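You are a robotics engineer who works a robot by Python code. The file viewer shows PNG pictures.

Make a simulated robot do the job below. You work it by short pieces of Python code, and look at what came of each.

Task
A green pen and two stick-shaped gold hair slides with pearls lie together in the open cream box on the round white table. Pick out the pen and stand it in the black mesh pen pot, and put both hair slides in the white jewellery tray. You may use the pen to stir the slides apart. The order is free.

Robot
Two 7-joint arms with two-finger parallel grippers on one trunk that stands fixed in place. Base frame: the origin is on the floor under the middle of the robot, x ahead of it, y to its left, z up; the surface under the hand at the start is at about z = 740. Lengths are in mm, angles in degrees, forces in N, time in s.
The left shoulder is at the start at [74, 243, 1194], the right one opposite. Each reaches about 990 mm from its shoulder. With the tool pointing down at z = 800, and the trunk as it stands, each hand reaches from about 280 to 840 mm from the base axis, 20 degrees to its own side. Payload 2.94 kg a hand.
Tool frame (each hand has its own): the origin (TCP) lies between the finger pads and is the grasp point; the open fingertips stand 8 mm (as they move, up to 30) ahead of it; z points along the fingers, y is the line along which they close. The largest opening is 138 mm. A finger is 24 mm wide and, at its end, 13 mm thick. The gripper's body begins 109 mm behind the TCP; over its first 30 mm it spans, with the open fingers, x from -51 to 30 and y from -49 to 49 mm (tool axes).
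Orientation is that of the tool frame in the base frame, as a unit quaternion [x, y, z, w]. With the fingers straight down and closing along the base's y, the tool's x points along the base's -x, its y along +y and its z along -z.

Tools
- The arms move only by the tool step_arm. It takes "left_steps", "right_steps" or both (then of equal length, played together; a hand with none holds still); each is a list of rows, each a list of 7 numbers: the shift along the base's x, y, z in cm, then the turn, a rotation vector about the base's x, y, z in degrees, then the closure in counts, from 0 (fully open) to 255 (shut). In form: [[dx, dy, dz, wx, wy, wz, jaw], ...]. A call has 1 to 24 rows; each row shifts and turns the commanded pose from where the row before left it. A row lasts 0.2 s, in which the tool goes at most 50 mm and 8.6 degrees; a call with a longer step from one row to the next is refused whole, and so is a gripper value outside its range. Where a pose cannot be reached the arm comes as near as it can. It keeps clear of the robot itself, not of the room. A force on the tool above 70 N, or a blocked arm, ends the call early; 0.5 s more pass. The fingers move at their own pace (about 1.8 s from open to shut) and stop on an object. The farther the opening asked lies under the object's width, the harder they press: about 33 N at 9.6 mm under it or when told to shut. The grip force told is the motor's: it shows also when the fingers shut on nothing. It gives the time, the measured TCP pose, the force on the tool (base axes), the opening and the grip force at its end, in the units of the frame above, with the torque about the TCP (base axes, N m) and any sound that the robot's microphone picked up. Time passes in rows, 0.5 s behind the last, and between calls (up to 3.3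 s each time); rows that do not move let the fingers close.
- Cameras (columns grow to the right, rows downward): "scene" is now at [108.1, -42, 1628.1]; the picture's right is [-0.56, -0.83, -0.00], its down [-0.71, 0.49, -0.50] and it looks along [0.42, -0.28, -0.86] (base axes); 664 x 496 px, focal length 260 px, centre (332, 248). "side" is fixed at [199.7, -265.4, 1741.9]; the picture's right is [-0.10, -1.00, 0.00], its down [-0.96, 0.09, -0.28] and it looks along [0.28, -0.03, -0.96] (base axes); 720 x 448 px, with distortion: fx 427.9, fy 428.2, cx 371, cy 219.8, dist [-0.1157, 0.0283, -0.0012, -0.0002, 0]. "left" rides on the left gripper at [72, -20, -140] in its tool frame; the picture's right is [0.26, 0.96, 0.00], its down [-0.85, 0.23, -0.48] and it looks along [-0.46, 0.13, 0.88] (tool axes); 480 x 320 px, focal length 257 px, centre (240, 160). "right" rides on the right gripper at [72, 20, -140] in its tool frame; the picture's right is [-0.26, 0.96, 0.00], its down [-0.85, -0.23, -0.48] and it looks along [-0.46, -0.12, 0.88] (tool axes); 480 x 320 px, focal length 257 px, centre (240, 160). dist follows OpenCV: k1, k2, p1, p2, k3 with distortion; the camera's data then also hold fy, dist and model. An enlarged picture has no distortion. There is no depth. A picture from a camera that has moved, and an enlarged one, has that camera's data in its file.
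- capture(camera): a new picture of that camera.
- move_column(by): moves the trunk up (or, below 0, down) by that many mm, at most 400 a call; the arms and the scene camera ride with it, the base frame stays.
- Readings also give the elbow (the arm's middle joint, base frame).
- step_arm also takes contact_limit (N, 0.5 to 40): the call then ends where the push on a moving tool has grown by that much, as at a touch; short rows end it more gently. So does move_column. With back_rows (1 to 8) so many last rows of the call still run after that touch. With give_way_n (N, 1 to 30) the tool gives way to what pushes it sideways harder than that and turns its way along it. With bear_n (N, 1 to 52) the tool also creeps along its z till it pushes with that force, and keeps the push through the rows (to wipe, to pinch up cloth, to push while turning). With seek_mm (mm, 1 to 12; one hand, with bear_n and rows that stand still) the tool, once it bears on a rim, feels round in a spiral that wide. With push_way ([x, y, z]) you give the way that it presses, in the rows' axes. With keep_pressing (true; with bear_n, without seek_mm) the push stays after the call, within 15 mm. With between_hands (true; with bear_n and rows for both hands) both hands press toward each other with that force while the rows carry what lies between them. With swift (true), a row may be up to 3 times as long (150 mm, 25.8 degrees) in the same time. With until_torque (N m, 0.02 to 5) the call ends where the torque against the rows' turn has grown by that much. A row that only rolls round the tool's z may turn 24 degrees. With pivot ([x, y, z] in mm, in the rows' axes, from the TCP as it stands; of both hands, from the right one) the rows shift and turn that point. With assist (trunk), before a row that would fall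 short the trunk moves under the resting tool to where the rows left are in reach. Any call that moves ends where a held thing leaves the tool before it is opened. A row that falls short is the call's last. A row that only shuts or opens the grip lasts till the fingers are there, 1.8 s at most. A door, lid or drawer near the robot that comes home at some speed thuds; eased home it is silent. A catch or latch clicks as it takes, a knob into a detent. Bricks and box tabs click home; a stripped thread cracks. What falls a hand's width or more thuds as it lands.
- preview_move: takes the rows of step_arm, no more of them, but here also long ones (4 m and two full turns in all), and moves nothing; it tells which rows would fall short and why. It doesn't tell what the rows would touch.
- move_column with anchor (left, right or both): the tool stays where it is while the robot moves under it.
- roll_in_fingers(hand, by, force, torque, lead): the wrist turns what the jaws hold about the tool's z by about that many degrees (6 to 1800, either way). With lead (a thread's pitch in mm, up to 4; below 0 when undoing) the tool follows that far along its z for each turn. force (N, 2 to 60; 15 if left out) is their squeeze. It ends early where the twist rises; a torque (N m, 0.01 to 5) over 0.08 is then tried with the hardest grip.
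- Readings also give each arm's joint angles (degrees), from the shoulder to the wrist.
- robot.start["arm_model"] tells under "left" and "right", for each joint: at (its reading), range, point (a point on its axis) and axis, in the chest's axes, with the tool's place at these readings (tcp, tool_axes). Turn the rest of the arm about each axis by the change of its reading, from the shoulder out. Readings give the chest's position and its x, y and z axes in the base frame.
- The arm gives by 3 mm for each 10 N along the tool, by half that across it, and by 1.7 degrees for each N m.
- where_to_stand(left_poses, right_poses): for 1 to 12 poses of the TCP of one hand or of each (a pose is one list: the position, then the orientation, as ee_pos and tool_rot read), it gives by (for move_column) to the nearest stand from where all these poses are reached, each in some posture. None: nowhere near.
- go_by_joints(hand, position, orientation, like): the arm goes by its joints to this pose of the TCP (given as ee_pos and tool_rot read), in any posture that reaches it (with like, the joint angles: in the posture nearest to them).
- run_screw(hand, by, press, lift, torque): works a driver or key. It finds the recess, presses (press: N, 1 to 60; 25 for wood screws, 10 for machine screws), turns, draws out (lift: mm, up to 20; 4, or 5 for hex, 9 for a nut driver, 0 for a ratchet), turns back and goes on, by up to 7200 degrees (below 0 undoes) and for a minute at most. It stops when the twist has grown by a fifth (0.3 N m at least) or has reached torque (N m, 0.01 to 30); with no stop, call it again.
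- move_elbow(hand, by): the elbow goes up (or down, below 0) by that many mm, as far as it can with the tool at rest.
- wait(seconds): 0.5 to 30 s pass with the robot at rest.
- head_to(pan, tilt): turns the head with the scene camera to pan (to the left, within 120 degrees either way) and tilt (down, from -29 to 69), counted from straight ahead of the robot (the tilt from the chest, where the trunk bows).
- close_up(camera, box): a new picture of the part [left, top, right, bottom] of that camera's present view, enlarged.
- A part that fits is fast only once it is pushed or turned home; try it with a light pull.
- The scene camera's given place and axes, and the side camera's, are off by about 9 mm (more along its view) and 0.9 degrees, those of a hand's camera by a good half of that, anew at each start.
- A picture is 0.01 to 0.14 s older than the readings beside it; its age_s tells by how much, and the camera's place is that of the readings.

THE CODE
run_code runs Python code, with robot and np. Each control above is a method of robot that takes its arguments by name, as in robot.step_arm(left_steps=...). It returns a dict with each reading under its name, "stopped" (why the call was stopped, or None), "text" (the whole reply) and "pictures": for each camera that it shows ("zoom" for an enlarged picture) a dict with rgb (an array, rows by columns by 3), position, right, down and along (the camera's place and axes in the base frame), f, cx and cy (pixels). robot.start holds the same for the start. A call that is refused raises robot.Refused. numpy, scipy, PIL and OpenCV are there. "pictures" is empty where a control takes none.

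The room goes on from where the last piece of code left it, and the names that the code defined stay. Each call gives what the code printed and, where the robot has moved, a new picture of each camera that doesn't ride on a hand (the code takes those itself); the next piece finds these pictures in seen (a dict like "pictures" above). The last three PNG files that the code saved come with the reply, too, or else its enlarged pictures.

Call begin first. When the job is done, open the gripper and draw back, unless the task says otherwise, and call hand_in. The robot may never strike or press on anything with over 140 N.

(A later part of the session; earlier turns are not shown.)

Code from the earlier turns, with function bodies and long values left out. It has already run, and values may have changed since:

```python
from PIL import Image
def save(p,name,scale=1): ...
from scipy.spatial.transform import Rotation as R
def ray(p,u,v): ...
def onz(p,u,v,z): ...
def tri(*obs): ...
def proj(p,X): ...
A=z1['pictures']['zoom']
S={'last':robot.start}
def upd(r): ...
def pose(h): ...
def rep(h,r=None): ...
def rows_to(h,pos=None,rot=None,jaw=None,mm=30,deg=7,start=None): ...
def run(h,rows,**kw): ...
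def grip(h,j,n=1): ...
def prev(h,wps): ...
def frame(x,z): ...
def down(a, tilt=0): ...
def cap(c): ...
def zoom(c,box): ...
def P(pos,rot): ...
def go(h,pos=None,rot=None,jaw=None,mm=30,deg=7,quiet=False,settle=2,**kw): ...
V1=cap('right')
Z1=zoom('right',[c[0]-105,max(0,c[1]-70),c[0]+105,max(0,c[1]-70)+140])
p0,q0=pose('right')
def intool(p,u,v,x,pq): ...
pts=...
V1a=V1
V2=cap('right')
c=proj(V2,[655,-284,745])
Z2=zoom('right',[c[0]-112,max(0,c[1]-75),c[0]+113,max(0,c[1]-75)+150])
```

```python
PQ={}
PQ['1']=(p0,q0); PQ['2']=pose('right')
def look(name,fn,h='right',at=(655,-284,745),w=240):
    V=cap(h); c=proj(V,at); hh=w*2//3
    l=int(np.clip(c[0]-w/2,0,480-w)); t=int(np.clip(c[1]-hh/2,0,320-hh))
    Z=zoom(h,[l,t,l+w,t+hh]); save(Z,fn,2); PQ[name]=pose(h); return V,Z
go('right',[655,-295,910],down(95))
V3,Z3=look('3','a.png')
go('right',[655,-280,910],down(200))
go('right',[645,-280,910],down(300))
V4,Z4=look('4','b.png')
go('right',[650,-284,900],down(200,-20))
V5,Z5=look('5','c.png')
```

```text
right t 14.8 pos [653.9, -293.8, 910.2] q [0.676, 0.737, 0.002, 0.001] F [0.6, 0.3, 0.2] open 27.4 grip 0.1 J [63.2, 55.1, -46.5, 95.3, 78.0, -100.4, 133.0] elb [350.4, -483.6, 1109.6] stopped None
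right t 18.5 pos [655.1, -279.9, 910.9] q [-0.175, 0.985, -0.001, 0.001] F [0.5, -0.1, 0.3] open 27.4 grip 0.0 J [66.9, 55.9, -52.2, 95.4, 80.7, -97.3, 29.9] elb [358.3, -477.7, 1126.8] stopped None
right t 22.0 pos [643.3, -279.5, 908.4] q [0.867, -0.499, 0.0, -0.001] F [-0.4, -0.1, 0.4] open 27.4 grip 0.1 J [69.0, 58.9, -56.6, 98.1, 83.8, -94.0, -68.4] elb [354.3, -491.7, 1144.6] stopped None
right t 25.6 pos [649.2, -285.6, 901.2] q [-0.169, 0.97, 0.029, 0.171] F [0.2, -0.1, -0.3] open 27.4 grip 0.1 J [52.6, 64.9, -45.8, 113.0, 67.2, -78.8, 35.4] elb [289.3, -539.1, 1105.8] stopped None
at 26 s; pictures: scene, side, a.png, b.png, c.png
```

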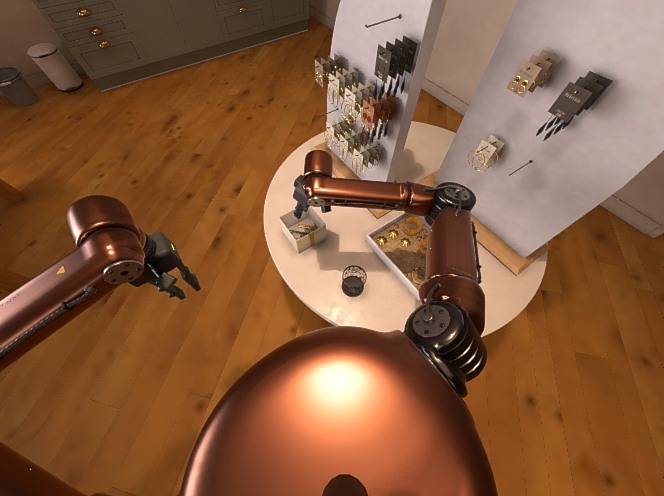

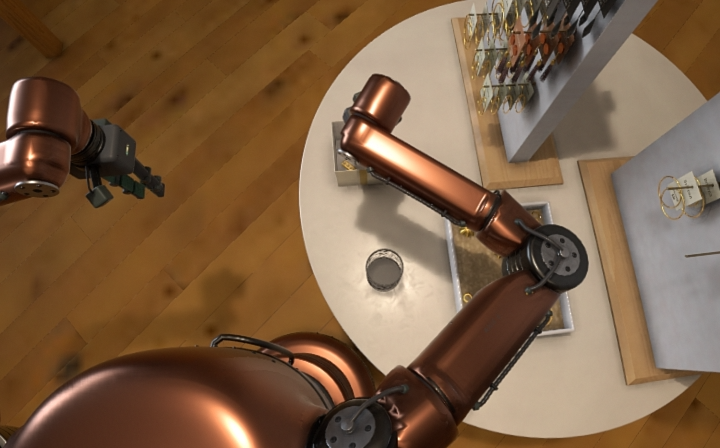

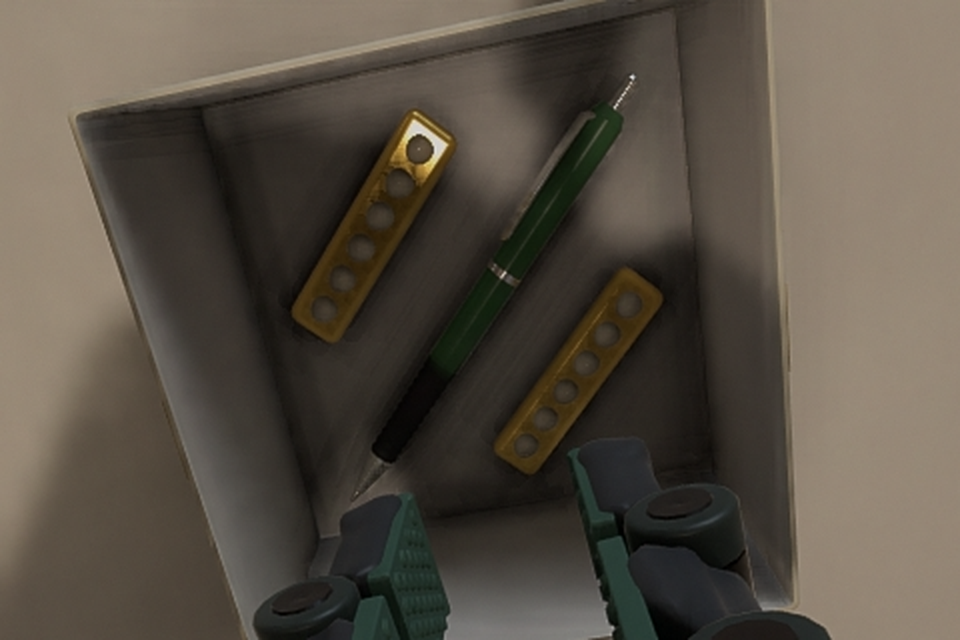

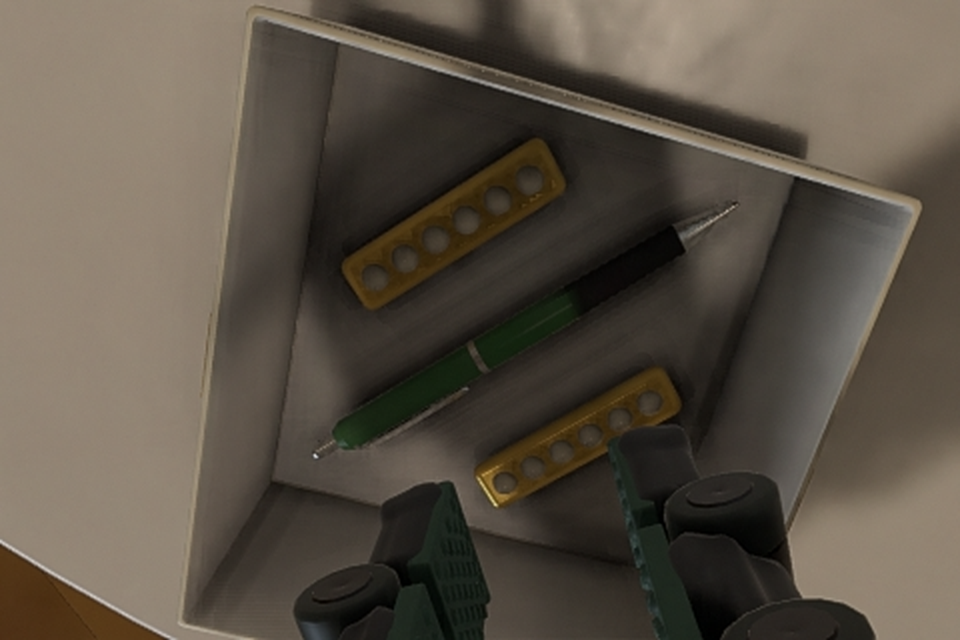

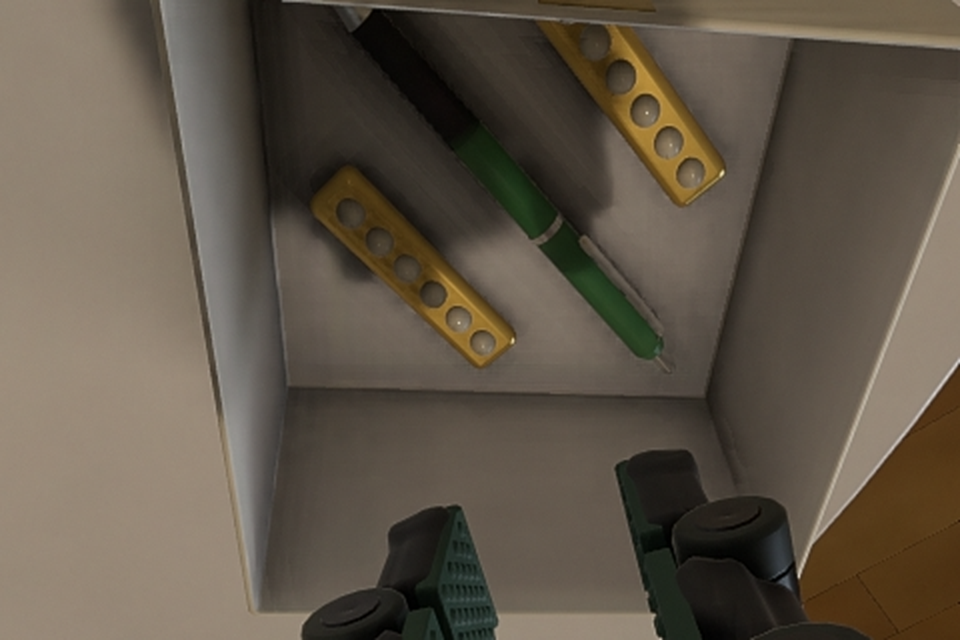

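```python
from scipy.optimize import least_squares
obs=[]
def add(Z,k,d):
    for n,(u,v) in d.items(): obs.append((Z,PQ[k],n,(u+0.0)/2,(v+0.0)/2))
add(Z1,'1',dict(click=(587,577),band=(532,368),s1f=(415,451),s1n=(351,250),s2f=(689,378),s2n=(647,165),FRb=(186,406),FRt=(57,541),cone=(458,80)))
add(V1a,'1',dict(FLt=(543,382),NLt=(726,144),tip=(453,18)))
add(Z2,'2',dict(click=(781,251),band=(549,210),s1f=(572,360),s1n=(380,326),s2f=(634,49),FLb=(846,258),tip=(208,149),cone=(282,162)))
add(V2,'2',dict(NRt=(243,66),FLt=(723,150)))
add(Z3,'3',dict(click=(633,76),band=(504,274),s1f=(628,304),s1n=(526,445),s2f=(419,149),s2n=(322,308),tip=(354,498),NLt=(71,115),FRt=(797,606),cone=(381,457)))
add(Z4,'4',dict(click=(315,456),band=(478,357),s1f=(374,277),s1n=(530,180),s2f=(505,483),s2n=(651,402),tip=(738,204),FRt=(251,7),NRt=(921,202),FLt=(180,624),FLb=(272,481),cone=(679,238)))
add(Z5,'5',dict(click=(671,371),band=(547,230),s1f=(483,342),s1n=(350,212),s2f=(690,173),FRb=(287,386),FLb=(706,398),FRt=(250,611)))
names=sorted({o[2] for o in obs})
def corr(p,pq,c):
    q=pq[1]; dR=q*R.from_rotvec(np.radians(c[3:6]))*q.inv()
    o=dict(p); o['position']=np.array(p['position'])+q.apply(c[:3])
    for k in ('right','down','along'): o[k]=dR.apply(p[k])
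    return o
X0=np.array([tri(*[(o[0],o[3],o[4]) for o in obs if o[2]==n])[0] for n in names])
def res(x):
    c=x[:6];X=x[6:].reshape(-1,3);r=[]
    for Z,pq,n,u,v in obs:
        r+=list((proj(corr(Z,pq,c),X[names.index(n)])-[u,v])*500/Z['f'])
    r+=list(c[:3]/4)+list(c[3:]/0.5)
    Vc=corr(V1a,PQ['1'],c)
    for a,b in (((358,392),(616,330)),((391,308),(580,262))):
        pa=intool(Vc,a[0]/2,a[1]/2,12,PQ['1']);pb=intool(Vc,b[0]/2,b[1]/2,12,PQ['1'])
    return np.array(r)
sol=least_squares(res,np.r_[np.zeros(6),X0.ravel()],loss='soft_l1')
CR=sol.x[:6];PT=dict(zip(names,sol.x[6:].reshape(-1,3)))
print(CR,np.sqrt(np.mean(sol.fun**2)),np.abs(sol.fun).max())
for n in names: print(n,PT[n])
Vc=corr(V1a,PQ['1'],CR)
for n,uv in dict(k2L=(358,392),k2Lout=(323,402),k2R=(616,330),k2Rout=(655,326),k1L=(391,308),k1Lout=(365,315),k1R=(580,262),k1Rout=(607,258),tipLin=(444,254),tipLout=(408,266),tipRin=(525,232),tipRout=(560,227),baseR=(800,572),baseL=(255,605)).items():
    print(n,intool(Vc,uv[0]/2,uv[1]/2,12,(p0,q0)))
```

```text
[-0.27 -1.94 -0.61  0.39 -0.03  0.64] 1.272833065392222 6.971983728594631
FLb [ 712.44 -217.29  746.17]
FLt [ 714.25 -214.97  834.76]
FRb [ 716.56 -343.91  737.87]
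FRt [ 715.29 -345.86  833.22]
NLt [ 585.94 -213.73  834.69]
NRt [ 583.45 -345.01  828.13]
band [ 659.4  -271.7   749.69]
click [ 701.03 -230.15  749.35]
cone [ 612.93 -317.73  749.14]
s1f [ 692.61 -286.84  749.81]
s1n [ 656.73 -322.19  749.57]
s2f [ 642.81 -236.41  750.32]
s2n [ 607.08 -271.56  749.53]
tip [ 600.3  -330.15  747.25]
k2L [ 12.  -27.3 -46.5]
k2Lout [ 12.  -35.6 -47.2]
k2R [ 12.   31.  -45.8]
k2Rout [ 12.   38.6 -47.7]
k1L [ 12.  -26.3  -5.8]
k1Lout [ 12.  -34.4  -6. ]
k1R [12.  29.7 -7.3]
k1Rout [12.  36.8 -9.1]
tipLin [ 12.  -12.3  27.9]
tipLout [ 12.  -25.3  25.5]
tipRin [12.  16.6 28.3]
tipRout [12.  28.2 24.2]
baseR [  12.    38.5 -103.3]
baseL [ 12.  -31.8 -95.4]
at 26 s; pictures: none, as the robot has not moved
```

```python
for i,o in enumerate(obs):
    e=sol.fun[2*i:2*i+2]
    if np.abs(e).max()>1.5: print(i,o[2],e)
def intool2(p,u,v,x,pq):
    o,d=ray(p,u,v); o=pq[1].inv().apply(o-pq[0]); d=pq[1].inv().apply(d); return (o+d*(x-o[0])/d[0])
bad=[i for i in range(len(obs)) if np.abs(sol.fun[2*i:2*i+2]).max()>4]
obs2=[o for i,o in enumerate(obs) if i not in bad]
def res(x):
    c=x[:6];X=x[6:].reshape(-1,3);r=[]
    for Z,pq,n,u,v in obs2:
        r+=list((proj(corr(Z,pq,c),X[names.index(n)])-[u,v])*500/Z['f'])
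    r+=list(c[:3]/4)+list(c[3:]/0.5)
    for Z,k,prs in ((Z3,'3',(((302,596),(679,502)),)),(Z4,'4',(((342,586),(719,490)),)),(V1a,'1',(((356,390),(616,328)),))):
        Vc=corr(Z,PQ[k],c)
        for a,b in prs:
            pa=intool2(Vc,a[0]/2,a[1]/2,12,PQ[k]);pb=intool2(Vc,b[0]/2,b[1]/2,12,PQ[k])
            r+=[(pa[1]+pb[1])*1.5,(pa[2]-pb[2])*.5]
    return np.array(r)
sol=least_squares(res,sol.x,loss='soft_l1')
CR=sol.x[:6];PT=dict(zip(names,sol.x[6:].reshape(-1,3)))
print(CR,np.sqrt(np.mean(sol.fun**2)),np.abs(sol.fun).max(),sol.fun[-12:])
for n in names: print(n,PT[n])
def ortho(p,z,x0,x1,y0,y1,s=5):
    import cv2
    xs=np.arange(x1,x0,-1/s); ys=np.arange(y1,y0,-1/s)
    X,Y=np.meshgrid(xs,ys,indexing='ij'); D=np.stack([X,Y,np.full_like(X,z)],-1)-p['position']
    w=D@p['along']; u=p['cx']+p['f']*(D@p['right'])/w-.5; v=p['cy']+p['f']*(D@p['down'])/w-.5
    return cv2.remap(np.asarray(p['rgb']).astype(np.uint8),u.astype(np.float32),v.astype(np.float32),cv2.INTER_CUBIC)
ims=[ortho(corr(Z,PQ[k],CR),747,575,725,-355,-205,4) for Z,k in ((Z3,'3'),(Z4,'4'))]
Image.fromarray(np.clip(np.hstack(ims)*1.6,0,255).astype(np.uint8)).save('a.png')
```

```text
0 click [ 1.49 -1.79]
1 band [ 1.22 -2.69]
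2 s1f [ 1.31 -1.92]
3 s1n [ 1.76 -1.84]
4 s2f [ 1.49 -1.67]
5 s2n [ 1.72 -1.95]
7 FRt [-0.04 -2.46]
8 cone [ 1.05 -2.61]
29 NLt [1.68 0.16]
32 click [-1.74 -0.07]
33 band [-1.93  0.89]
35 s1n [-2.1   0.15]
36 s2f [-2.12 -0.12]
37 s2n [-2.92  0.25]
38 tip [-2.8  -0.03]
39 FRt [-3.77  0.47]
40 NRt [-6.97 -0.08]
43 cone [-1.96  0.62]
[-0.47 -3.72  0.29  0.06 -0.04  0.56] 1.231581867444181 5.5465458139034975 [-0.12 -0.93  0.07  0.11 -0.08  1.13 -5.55  0.66  1.69  0.31  1.58 -0.1 ]
FLb [ 712.22 -217.46  746.41]
FLt [ 713.91 -215.73  835.24]
FRb [ 715.87 -343.29  738.83]
FRt [ 714.75 -345.57  833.53]
NLt [ 586.35 -214.23  835.03]
NRt [ 536.99 -422.74  609.12]
band [ 659.46 -271.76  749.97]
click [ 700.96 -230.3   749.45]
cone [ 613.27 -317.6   749.41]
s1f [ 692.55 -286.79  750.05]
s1n [ 656.86 -322.02  749.85]
s2f [ 642.91 -236.63  750.55]
s2n [ 607.34 -271.62  749.74]
tip [ 600.69 -330.    747.38]
at 26 s; pictures: a.png
```

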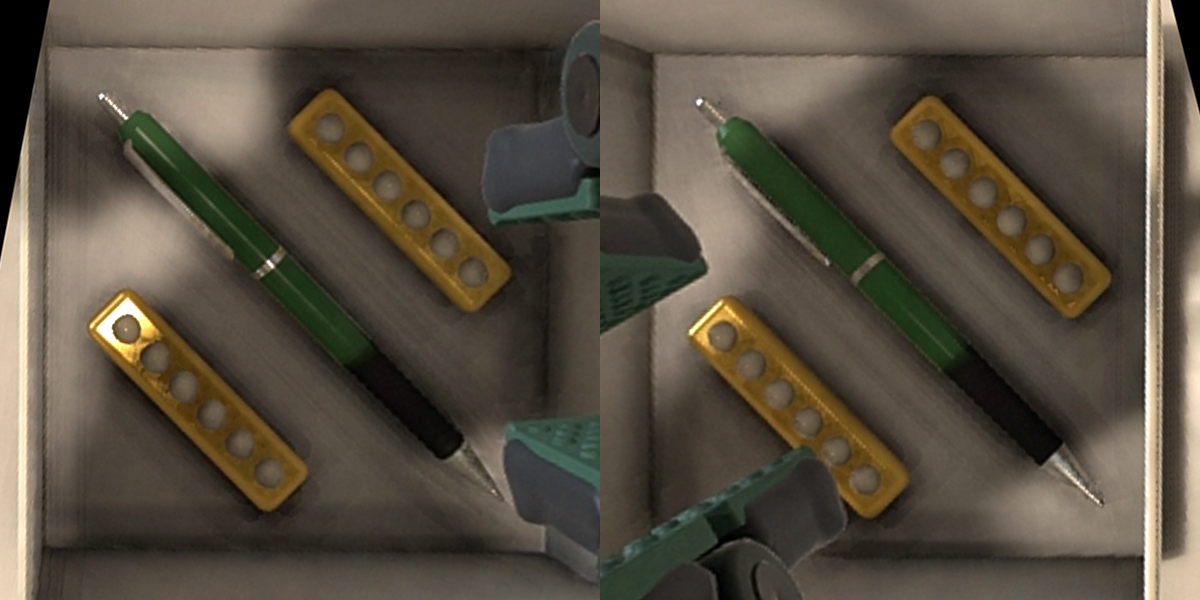

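```python
def lookc(name,fn,at,w=240,h='right'):
    V,Z=look(name,fn,h,at,w)
    if h=='right': return corr(V,PQ[name],CR),corr(Z,PQ[name],CR)
    return V,Z
go('right',[560,-300,960],down(180))
go('right',[400,-305,950],down(180))
V6,Z6=lookc('6','a.png',(355,-305,800))
go('right',[350,-400,930],down(230,-15))
V7,Z7=lookc('7','b.png',(355,-305,800),300)
go('right',[360,-540,930],down(200))
V8,Z8=lookc('8','c.png',(340,-540,750),360)
```

```text
right t 27.3 pos [562.0, -301.1, 959.8] q [-0.002, 1.0, 0.0, -0.001] F [0.8, -0.5, -0.2] open 27.4 grip 0.1 J [61.3, 68.3, -43.8, 116.1, 88.6, -100.9, 58.3] elb [300.5, -543.7, 1151.1] stopped None
right t 29.6 pos [407.0, -302.0, 952.3] q [0.001, 1.0, 0.001, 0.0] F [0.5, -0.4, -0.2] open 27.4 grip 0.0 J [33.5, 66.9, -13.4, 143.7, 90.8, -113.8, 71.9] elb [216.7, -572.2, 1068.9] stopped None
  !! right hand out of reach, approached as far as the arm can: row 6 (row 6: joint 4, 6 at its end (1 is at the shoulder); short by 9.0 mm and 0.0 degrees)
right t 30.1 pos [407.5, -303.3, 952.2] q [0.001, 1.0, 0.002, 0.0] F [0.0, -0.3, 0.4] open 27.4 grip 0.0 J [32.7, 65.7, -12.3, 143.7, 90.4, -115.1, 71.6] elb [217.0, -569.0, 1064.7] stopped None
  !! right hand out of reach, approached as far as the arm can: row 1 (row 1: joint 4, 6 at its end (1 is at the shoulder); short by 14.0 mm and 6.0 degrees)
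right t 32.7 pos [357.6, -542.6, 930.8] q [-0.173, 0.985, 0.002, 0.002] F [-0.1, 0.6, -0.3] open 27.4 grip 0.0 J [-22.8, 82.2, 31.8, 128.9, 89.1, -97.0, 8.7] elb [10.0, -621.6, 1149.2] stopped None
at 33 s; pictures: scene, side, a.png, b.png, c.png
```

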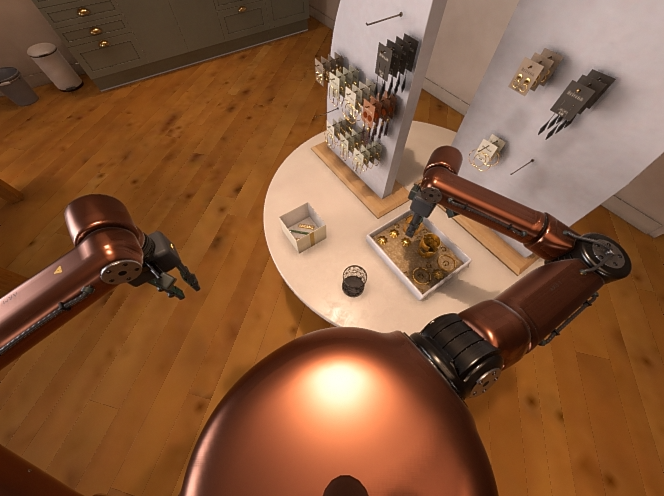

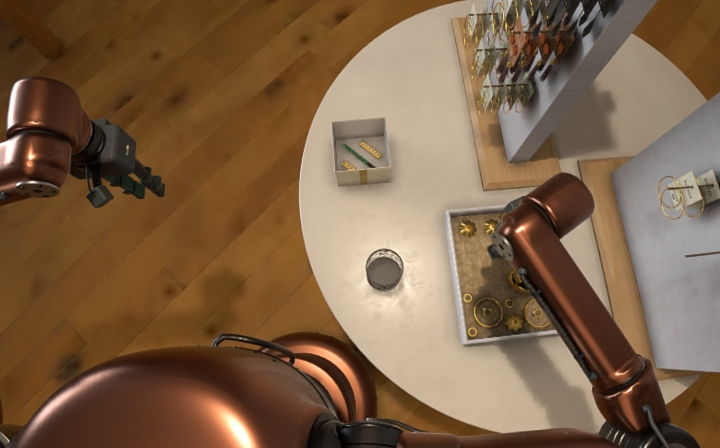

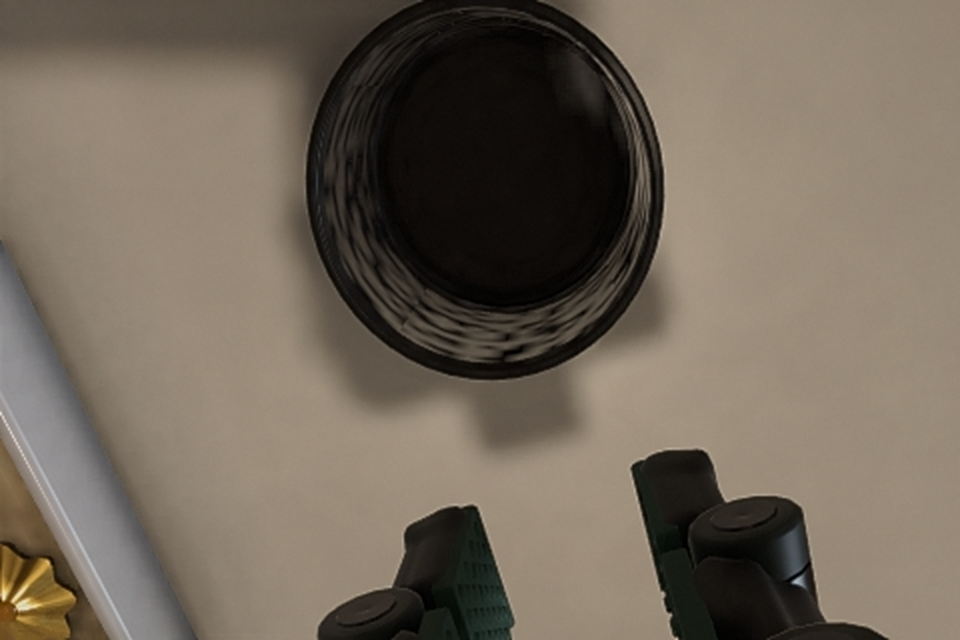

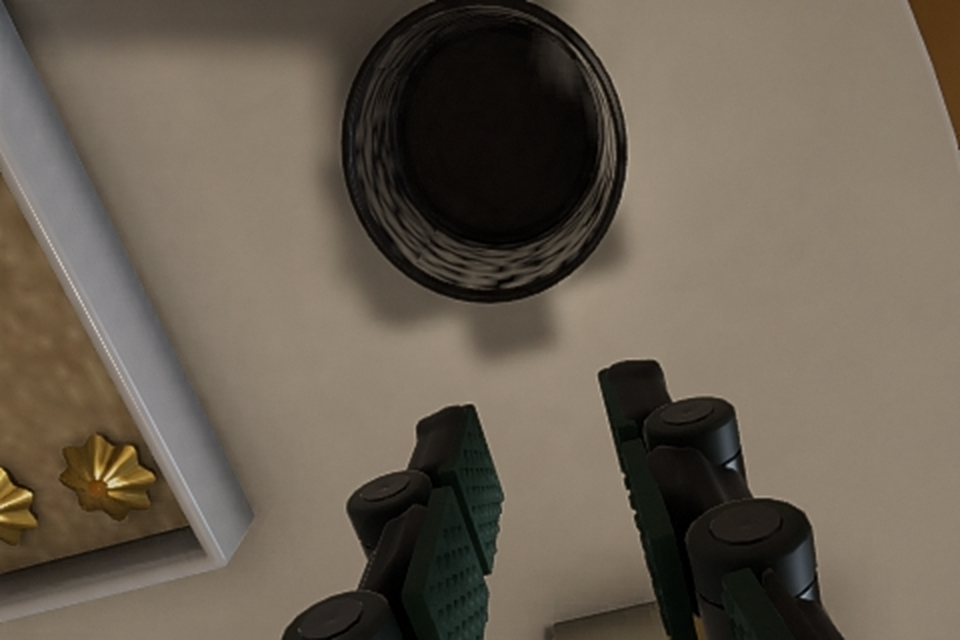

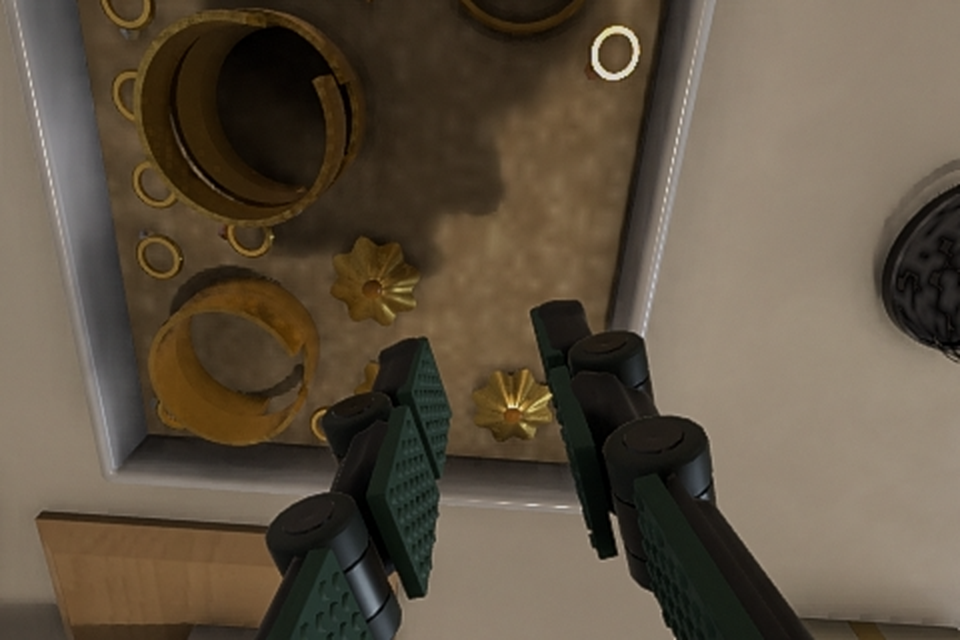

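```python
go('right',[355,-440,900],down(270,-25))
V9,Z9=lookc('9','a.png',(355,-305,790),240)
Image.fromarray(np.clip(ortho(V8,745,200,520,-720,-440,3)*1.3,0,255).astype(np.uint8)).save('b.png')
for z in (820,830,840,850):
    P_=np.array([onz(Z6,u/2,v/2,z) for u,v in [(306,185),(664,180),(490,380),(350,40),(590,32),(365,325),(610,320)]])
    s=least_squares(lambda x:np.hypot(P_[:,0]-x[0],P_[:,1]-x[1])-x[2],[355,-305,40]);print(z,s.x,s.fun)
```

```text
right t 35.6 pos [358.6, -438.9, 897.4] q [0.691, -0.69, -0.152, -0.155] F [0.0, 0.2, 1.1] open 27.4 grip 0.1 J [-15.4, 71.5, 26.5, 128.0, 102.9, -93.0, -61.5] elb [9.1, -611.5, 1072.8] stopped None
820 [ 354.94 -307.98   43.33] [-0.71  0.46  0.73  0.77 -0.47 -0.13 -0.65]
830 [ 354.22 -307.17   41.73] [-0.68  0.44  0.7   0.74 -0.45 -0.13 -0.62]
840 [ 353.51 -306.36   40.12] [-0.65  0.42  0.67  0.72 -0.43 -0.12 -0.6 ]
850 [ 352.8  -305.55   38.52] [-0.63  0.41  0.65  0.69 -0.42 -0.12 -0.58]
at 36 s; pictures: scene, side, a.png, b.png
```

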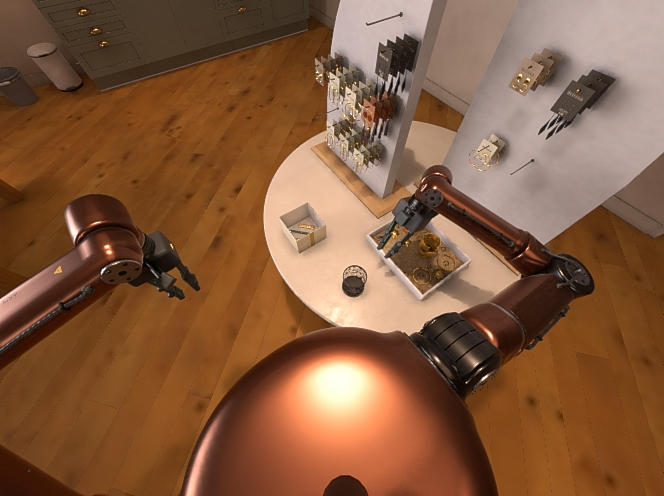

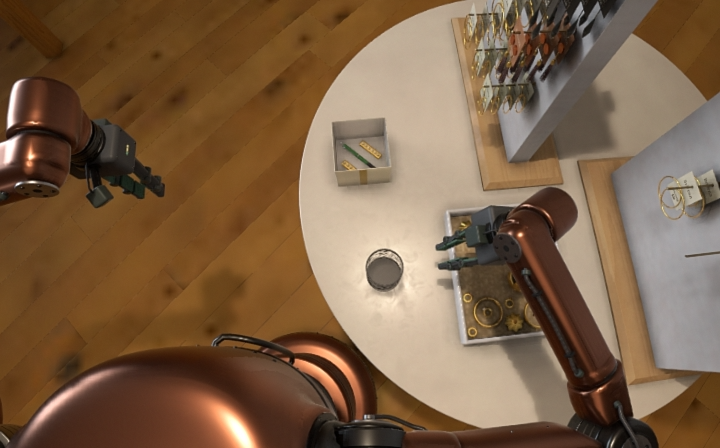

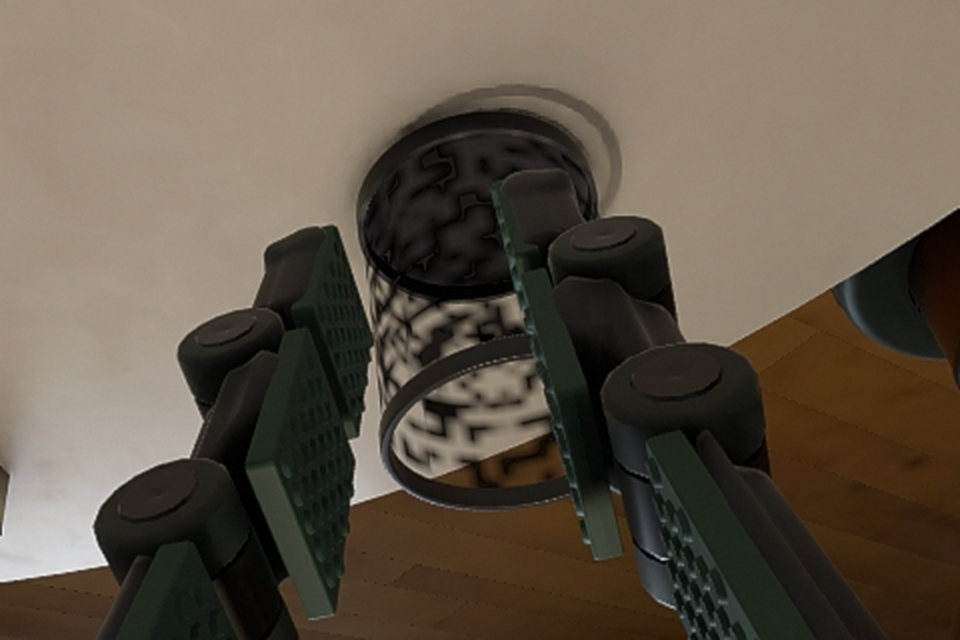

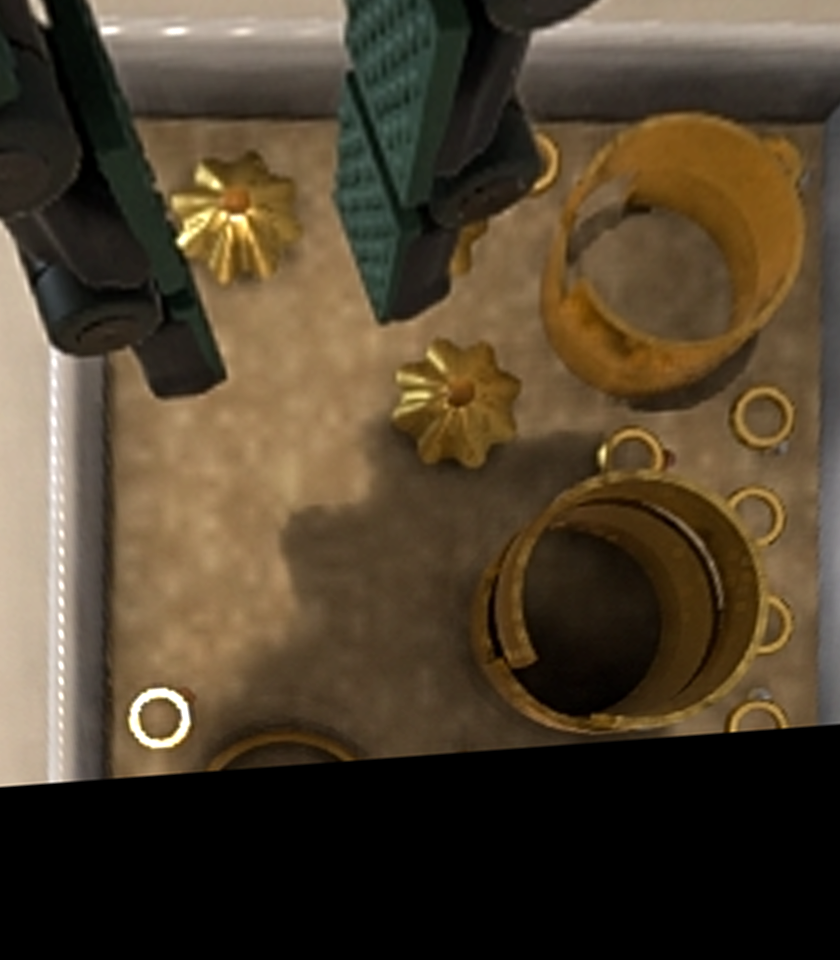

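```python
rim6=[(306,185),(664,180),(490,380),(350,40),(590,32),(365,325),(610,320)]
rim9=[(380,440),(410,490),(480,511),(560,501),(395,408),(450,368),(520,345)]
base9=[(358,210),(385,153),(440,119),(500,110),(560,130),(594,175)]
def f(x):
    r=[]
    for Z,L,z,rad in ((Z6,rim6,x[2],x[3]),(Z9,rim9[:4],x[2],x[3]),(Z9,base9,740,x[4])):
        for u,v in L:
            p=onz(Z,u/2,v/2,z); r.append(np.hypot(p[0]-x[0],p[1]-x[1])-rad)
    return r
s=least_squares(f,[355,-305,840,40,40]);print(s.x,s.fun)
POT=s.x
for az in (90,75,60):
  for dn in (20,):
    hz=down(az+180,-(90-dn))
    print(az,dn,hz.as_matrix()[:,2],hz.as_matrix()[:,0])
    prev('right',[([450,-400,960],down(225)),([675,-255,900],down(225)),([675,-255,771],None),([675,-255,950],None),([500,-320,1000],down(240,-35)),([355,-290,1000],hz),([355,-290,845],None),([355,-370,900],None)])
```

```text
[ 354.62 -306.59  836.93   40.94   40.55] [-0.66 -0.07 -0.5   1.21 -0.22 -0.85 -1.7   2.15 -0.24  0.67  0.2   0.45
  0.14  0.1  -0.09 -0.98  0.38]
90 20 [ 0.    0.94 -0.34] [-0.   -0.34 -0.94]
every row is in reach
75 20 [ 0.24  0.91 -0.34] [-0.09 -0.33 -0.94]
every row is in reach
60 20 [ 0.47  0.81 -0.34] [-0.17 -0.3  -0.94]
every row is in reach
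at 36 s; pictures: scene, side
```

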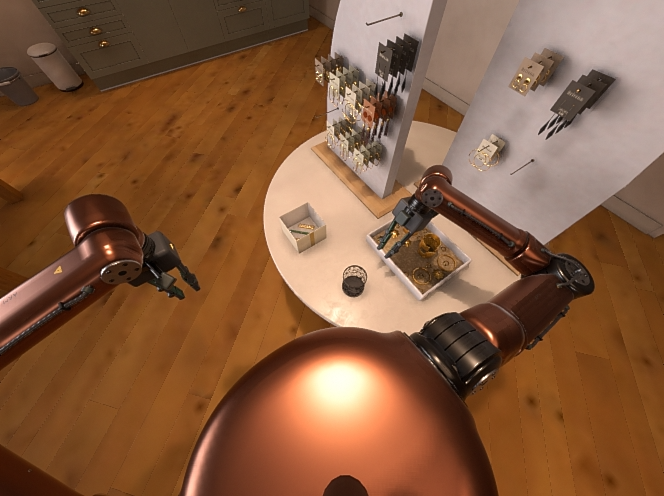

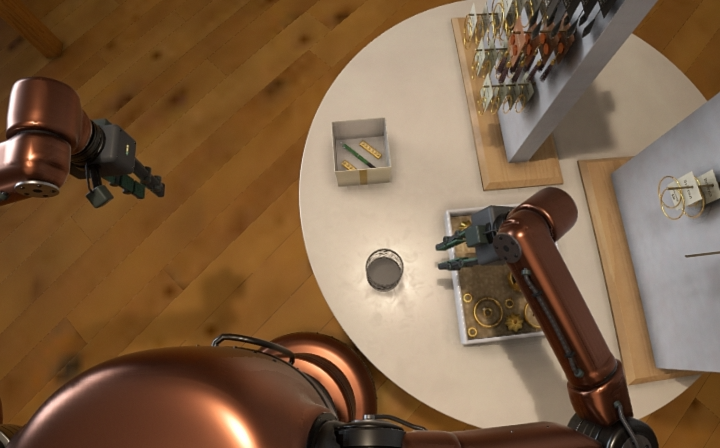

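```python
go('right',[450,-400,930],down(225),jaw=216)
go('right',[510,-350,800],down(225))
go('right',[510,-350,782],down(225))
r=run('right',[[0,0,-0.1,0,0,0,216]]*20,contact_limit=2.5); rep('right'); print(r['text'][:600])
grip('right',216,3); print(S['last']['right_mean force'])
go('right',[510,-350,900],down(225))
```

```text
right t 37.7 pos [449.2, -400.4, 930.7] q [-0.384, 0.923, -0.002, -0.003] F [-0.3, 0.3, 0.7] open 21.0 grip 0.1 J [27.0, 81.4, -15.1, 131.5, 88.6, -99.3, 6.8] elb [165.7, -607.3, 1136.9] stopped None
right t 39.6 pos [513.2, -349.0, 800.0] q [-0.385, 0.923, 0.0, 0.001] F [-1.0, 0.0, 0.0] open 21.0 grip 0.0 J [32.7, 63.4, -34.3, 119.4, 68.0, -95.7, 5.9] elb [219.1, -557.3, 1035.6] stopped None
right t 40.3 pos [507.5, -349.8, 781.8] q [-0.381, 0.925, 0.0, 0.001] F [-0.4, 0.3, 0.1] open 21.0 grip 0.0 J [31.2, 62.9, -35.2, 118.9, 66.1, -94.1, 5.9] elb [216.3, -556.9, 1025.8] stopped None
right t 44.0 pos [507.5, -349.7, 768.4] q [-0.381, 0.925, 0.0, 0.001] F [-1.1, -0.1, 1.8] open 21.0 grip 0.2 J [30.7, 62.2, -36.1, 117.9, 64.7, -93.1, 5.5] elb [212.9, -553.9, 1018.4] stopped stopped in row 16 (right hand): the force on the tool changed by as much as was asked; the commanded pose now lies on the row's line, as far along as the tool got
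t: 44.0
left_ee_pos: [501.8, 120.0, 1045.6]
left_tool_rot: [0.0, 1.0, 0.001, 0.0]
left_wrist_force: [-0.5, 0.6, 0.7]
left_torque: [0.02, 0.03, -0.03]
left_opening: 26.8
left_grip_force: 0.0
left_joint angles: [86.5, 56.6, -55.0, 123.0, 102.8, -101.3, 86.5]
left_elbow: [386.0, 449.1, 1227.2]
right_ee_pos: [507.5, -349.7, 768.4]
right_tool_rot: [-0.381, 0.925, 0.0, 0.001]
right_wrist_force: [-1.1, -0.1, 1.8]
right_torque: [0.01, 0.0, -0.03]
right_opening: 21.0
right_grip_force: 0.2
right_joint angles: [30.7, 62.2, -36.1, 117.9, 64.7, -93.1, 5.5]
right_elbow: [212.9, -553.9, 1018.4]
right joints 
right t 44.6 pos [507.1, -349.3, 768.4] q [-0.381, 0.925, 0.0, 0.001] F [0.3, -0.6, 2.1] open 20.6 grip 0.1 J [30.6, 62.2, -36.2, 118.0, 64.6, -93.1, 5.6] elb [212.9, -553.9, 1018.4] stopped None
[0.05, -0.3, 1.22]
right t 46.2 pos [508.5, -351.5, 899.0] q [-0.381, 0.925, 0.0, 0.001] F [-0.7, 0.0, -1.1] open 21.1 grip 0.1 J [40.3, 70.6, -30.0, 124.1, 81.2, -100.9, 10.2] elb [233.6, -572.4, 1093.9] stopped None
at 46 s; pictures: scene, side
```

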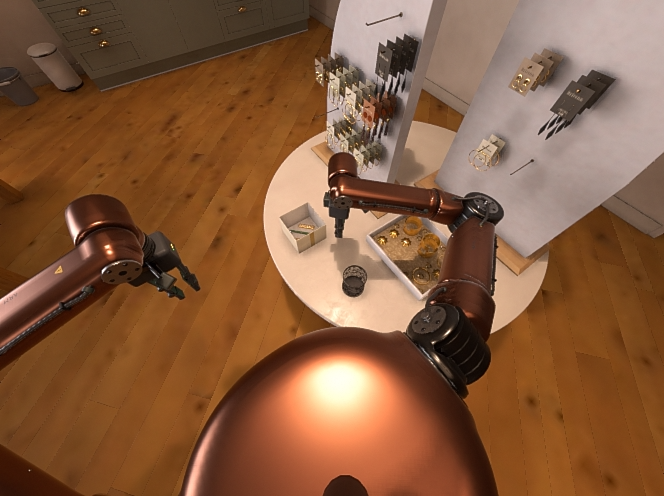

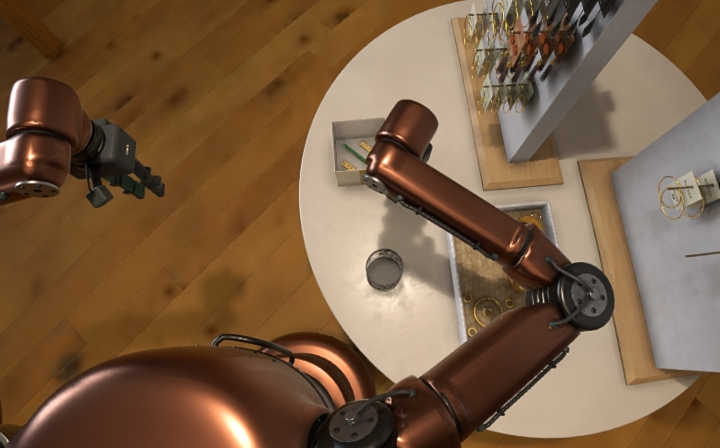

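```python
from PIL import ImageDraw
def fine(h,pos,rot=None,tol=0.8,n=3):
    for i in range(n):
        if np.linalg.norm(pose(h)[0]-pos)<tol: break
        go(h,pos,rot,mm=2,quiet=True,settle=2)
    rep(h)
def foot(name,fn,zf=745,w=200,opening=None,at=None,gain=1.5):
    p,q=pose('right'); M=q.as_matrix()
    tip=p+M[:,2]*28.5
    c=np.array([tip[0],tip[1],zf]) if at is None else np.array(at,float)
    V,Z=lookc(name,fn,c,w)
    o=(opening or S['last']['right_opening'])/2
    im=Image.fromarray(np.clip(np.asarray(Z['rgb'])*gain,0,255).astype(np.uint8)).resize((960,640),Image.LANCZOS); d=ImageDraw.Draw(im)
    for s in (1,-1):
        pts=[tuple(2*proj(Z,c+M[:,0]*a+M[:,1]*s*b)) for a,b in ((12,o),(12,o+13),(-12,o+13),(-12,o),(12,o))]
        d.line(pts,fill=(255,0,0),width=1)
    d.line([tuple(2*proj(Z,c+M[:,0]*a)) for a in (-40,100)],fill=(0,255,255),width=1)
    im.save(fn); return V,Z
G=np.array([673.5,-255.0])
go('right',[*G,900],down(225))
go('right',[*G,875],down(225),mm=8)
fine('right',np.array([*G,875]),down(225))
V,Z=foot('10','a.png',747)
```

```text
right t 48.4 pos [675.2, -253.2, 903.6] q [-0.384, 0.923, 0.001, -0.002] F [-0.2, 0.0, 0.1] open 21.1 grip 0.0 J [66.7, 48.8, -48.8, 89.4, 76.4, -100.7, 3.7] elb [380.2, -446.3, 1105.7] stopped None
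right t 49.9 pos [674.6, -255.5, 872.9] q [-0.384, 0.923, 0.001, -0.002] F [0.5, -0.3, 0.1] open 21.1 grip 0.0 J [64.5, 48.2, -49.8, 88.7, 74.4, -98.2, 2.8] elb [372.4, -445.6, 1091.5] stopped None
right t 51.5 pos [673.4, -255.0, 874.5] q [-0.383, 0.924, 0.003, 0.002] F [0.3, 0.7, 0.4] open 21.1 grip 0.1 J [64.0, 48.6, -49.4, 89.9, 74.4, -98.0, 3.4] elb [373.8, -450.6, 1088.3] stopped None
at 52 s; pictures: scene, side, a.png
```

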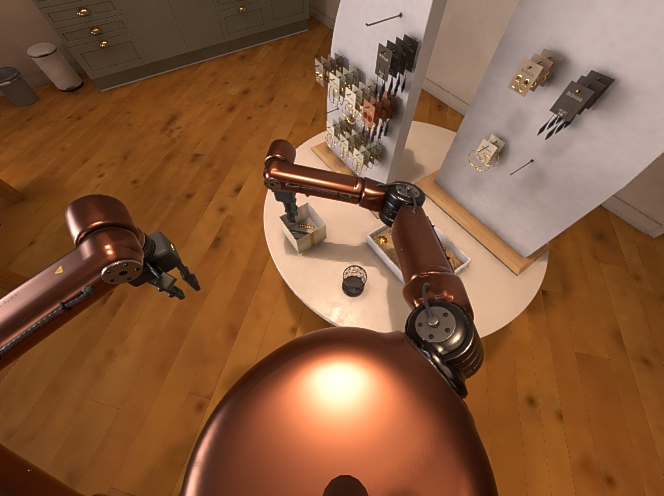

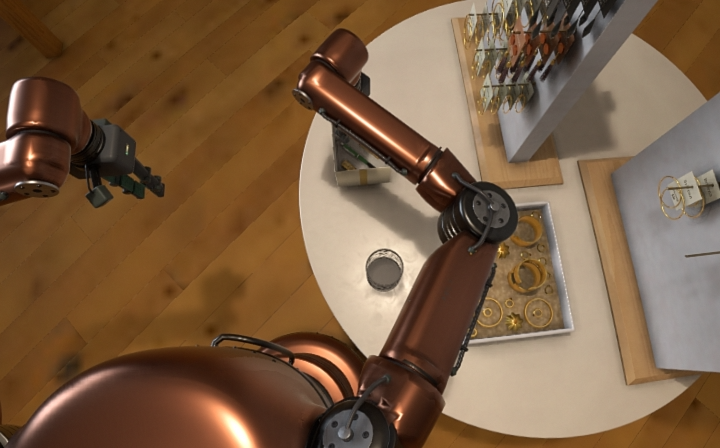

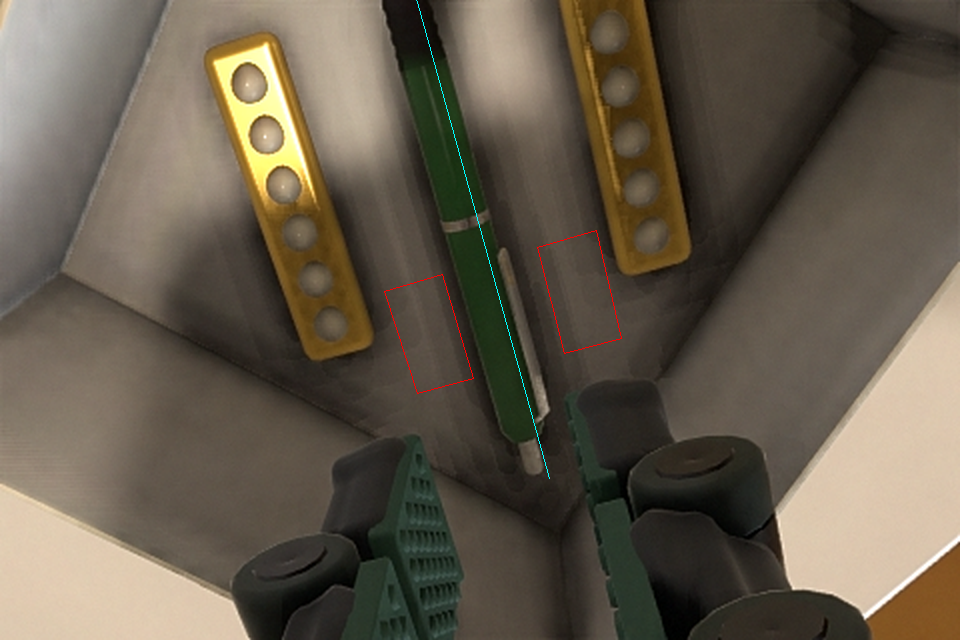

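```python
G=np.array([674.0,-255.6])
go('right',[*G,800],down(225),mm=4,contact_limit=3)
fine('right',np.array([*G,800]),down(225))
V,Z=foot('11','a.png',747,w=180,gain=1.8)
save(zoom('scene',[255,170,345,260]),'b.png')
```

```text
right t 55.9 pos [671.3, -253.8, 799.7] q [-0.382, 0.924, -0.001, 0.004] F [-0.2, 0.0, 0.1] open 21.1 grip 0.0 J [60.1, 46.3, -53.6, 87.0, 70.0, -91.1, 2.3] elb [365.7, -443.7, 1059.0] stopped None
right t 58.4 pos [673.2, -255.7, 798.9] q [-0.383, 0.924, -0.001, 0.0] F [-0.2, 0.0, -0.9] open 21.1 grip 0.1 J [60.4, 45.9, -53.7, 85.9, 70.0, -91.3, 1.7] elb [369.5, -438.4, 1060.4] stopped None
at 58 s; pictures: scene, side, a.png, b.png
```

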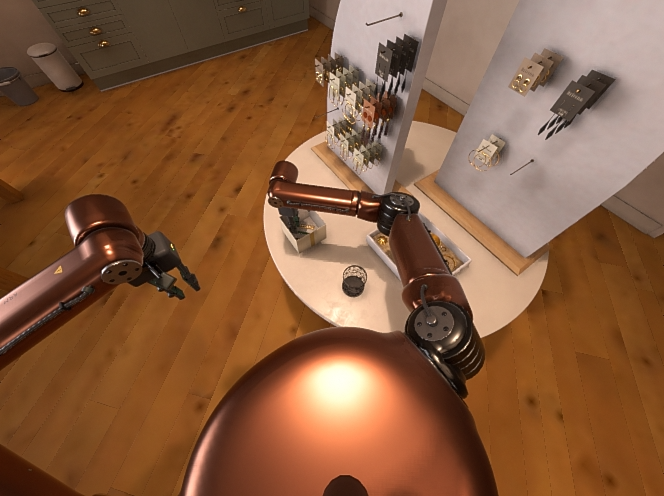

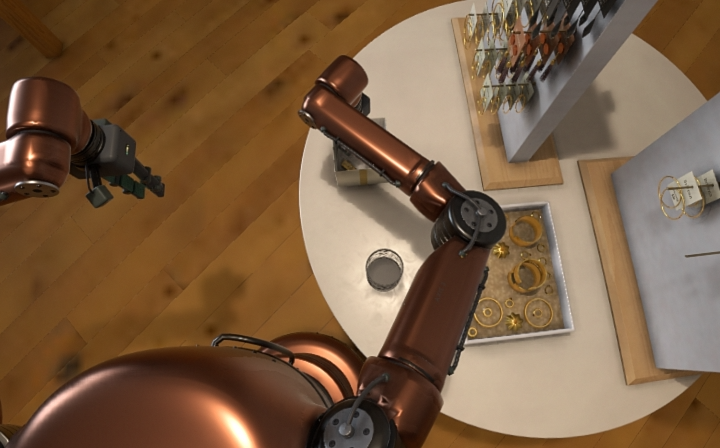

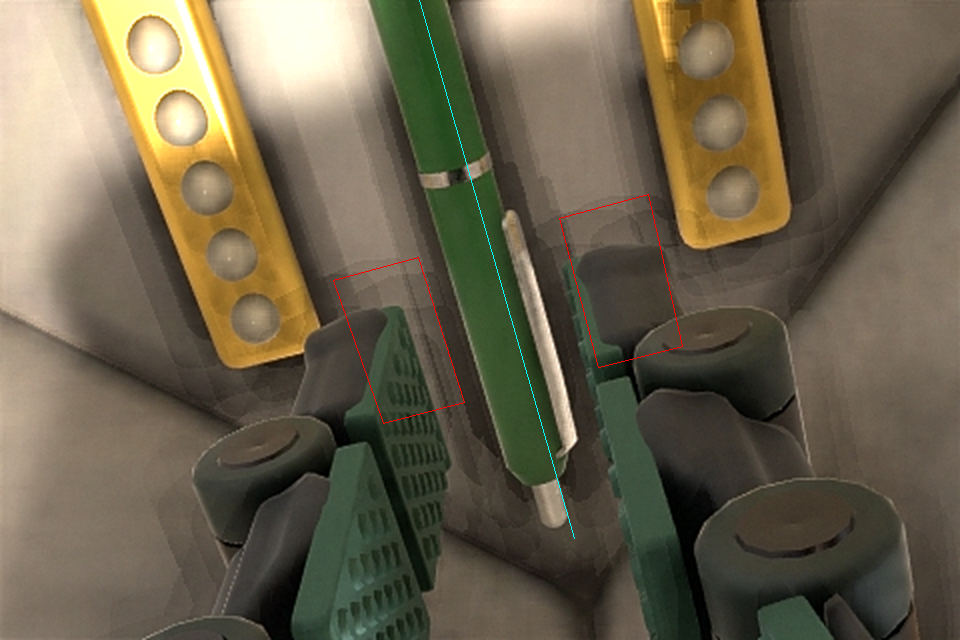

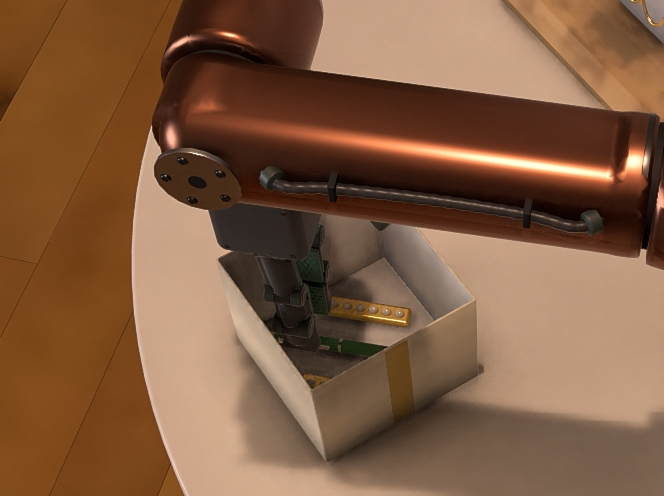

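```python
go('right',[*G,780],down(225),mm=2,contact_limit=2.5)
r=run('right',[[0,0,-0.1,0,0,0,216]]*13,contact_limit=2.5); rep('right')
V,Z=foot('12','a.png',747,w=180,gain=1.8)
```

```text
right t 61.0 pos [674.3, -254.0, 778.6] q [-0.383, 0.924, -0.002, 0.0] F [0.6, 0.0, 0.3] open 21.1 grip 0.0 J [59.4, 44.9, -54.5, 84.4, 68.8, -89.6, 1.0] elb [365.2, -435.0, 1050.1] stopped None
right t 63.4 pos [674.1, -255.5, 773.4] q [-0.383, 0.924, -0.001, 0.0] F [-0.1, -1.2, 1.1] open 21.1 grip 0.0 J [59.2, 44.5, -54.7, 83.6, 68.5, -89.0, 0.6] elb [366.6, -434.7, 1047.3] stopped stopped in row 9 (right hand): the force on the tool changed by as much as was asked; the commanded pose now lies on the row's line, as far along as the tool got
at 63 s; pictures: scene, side, a.png
```

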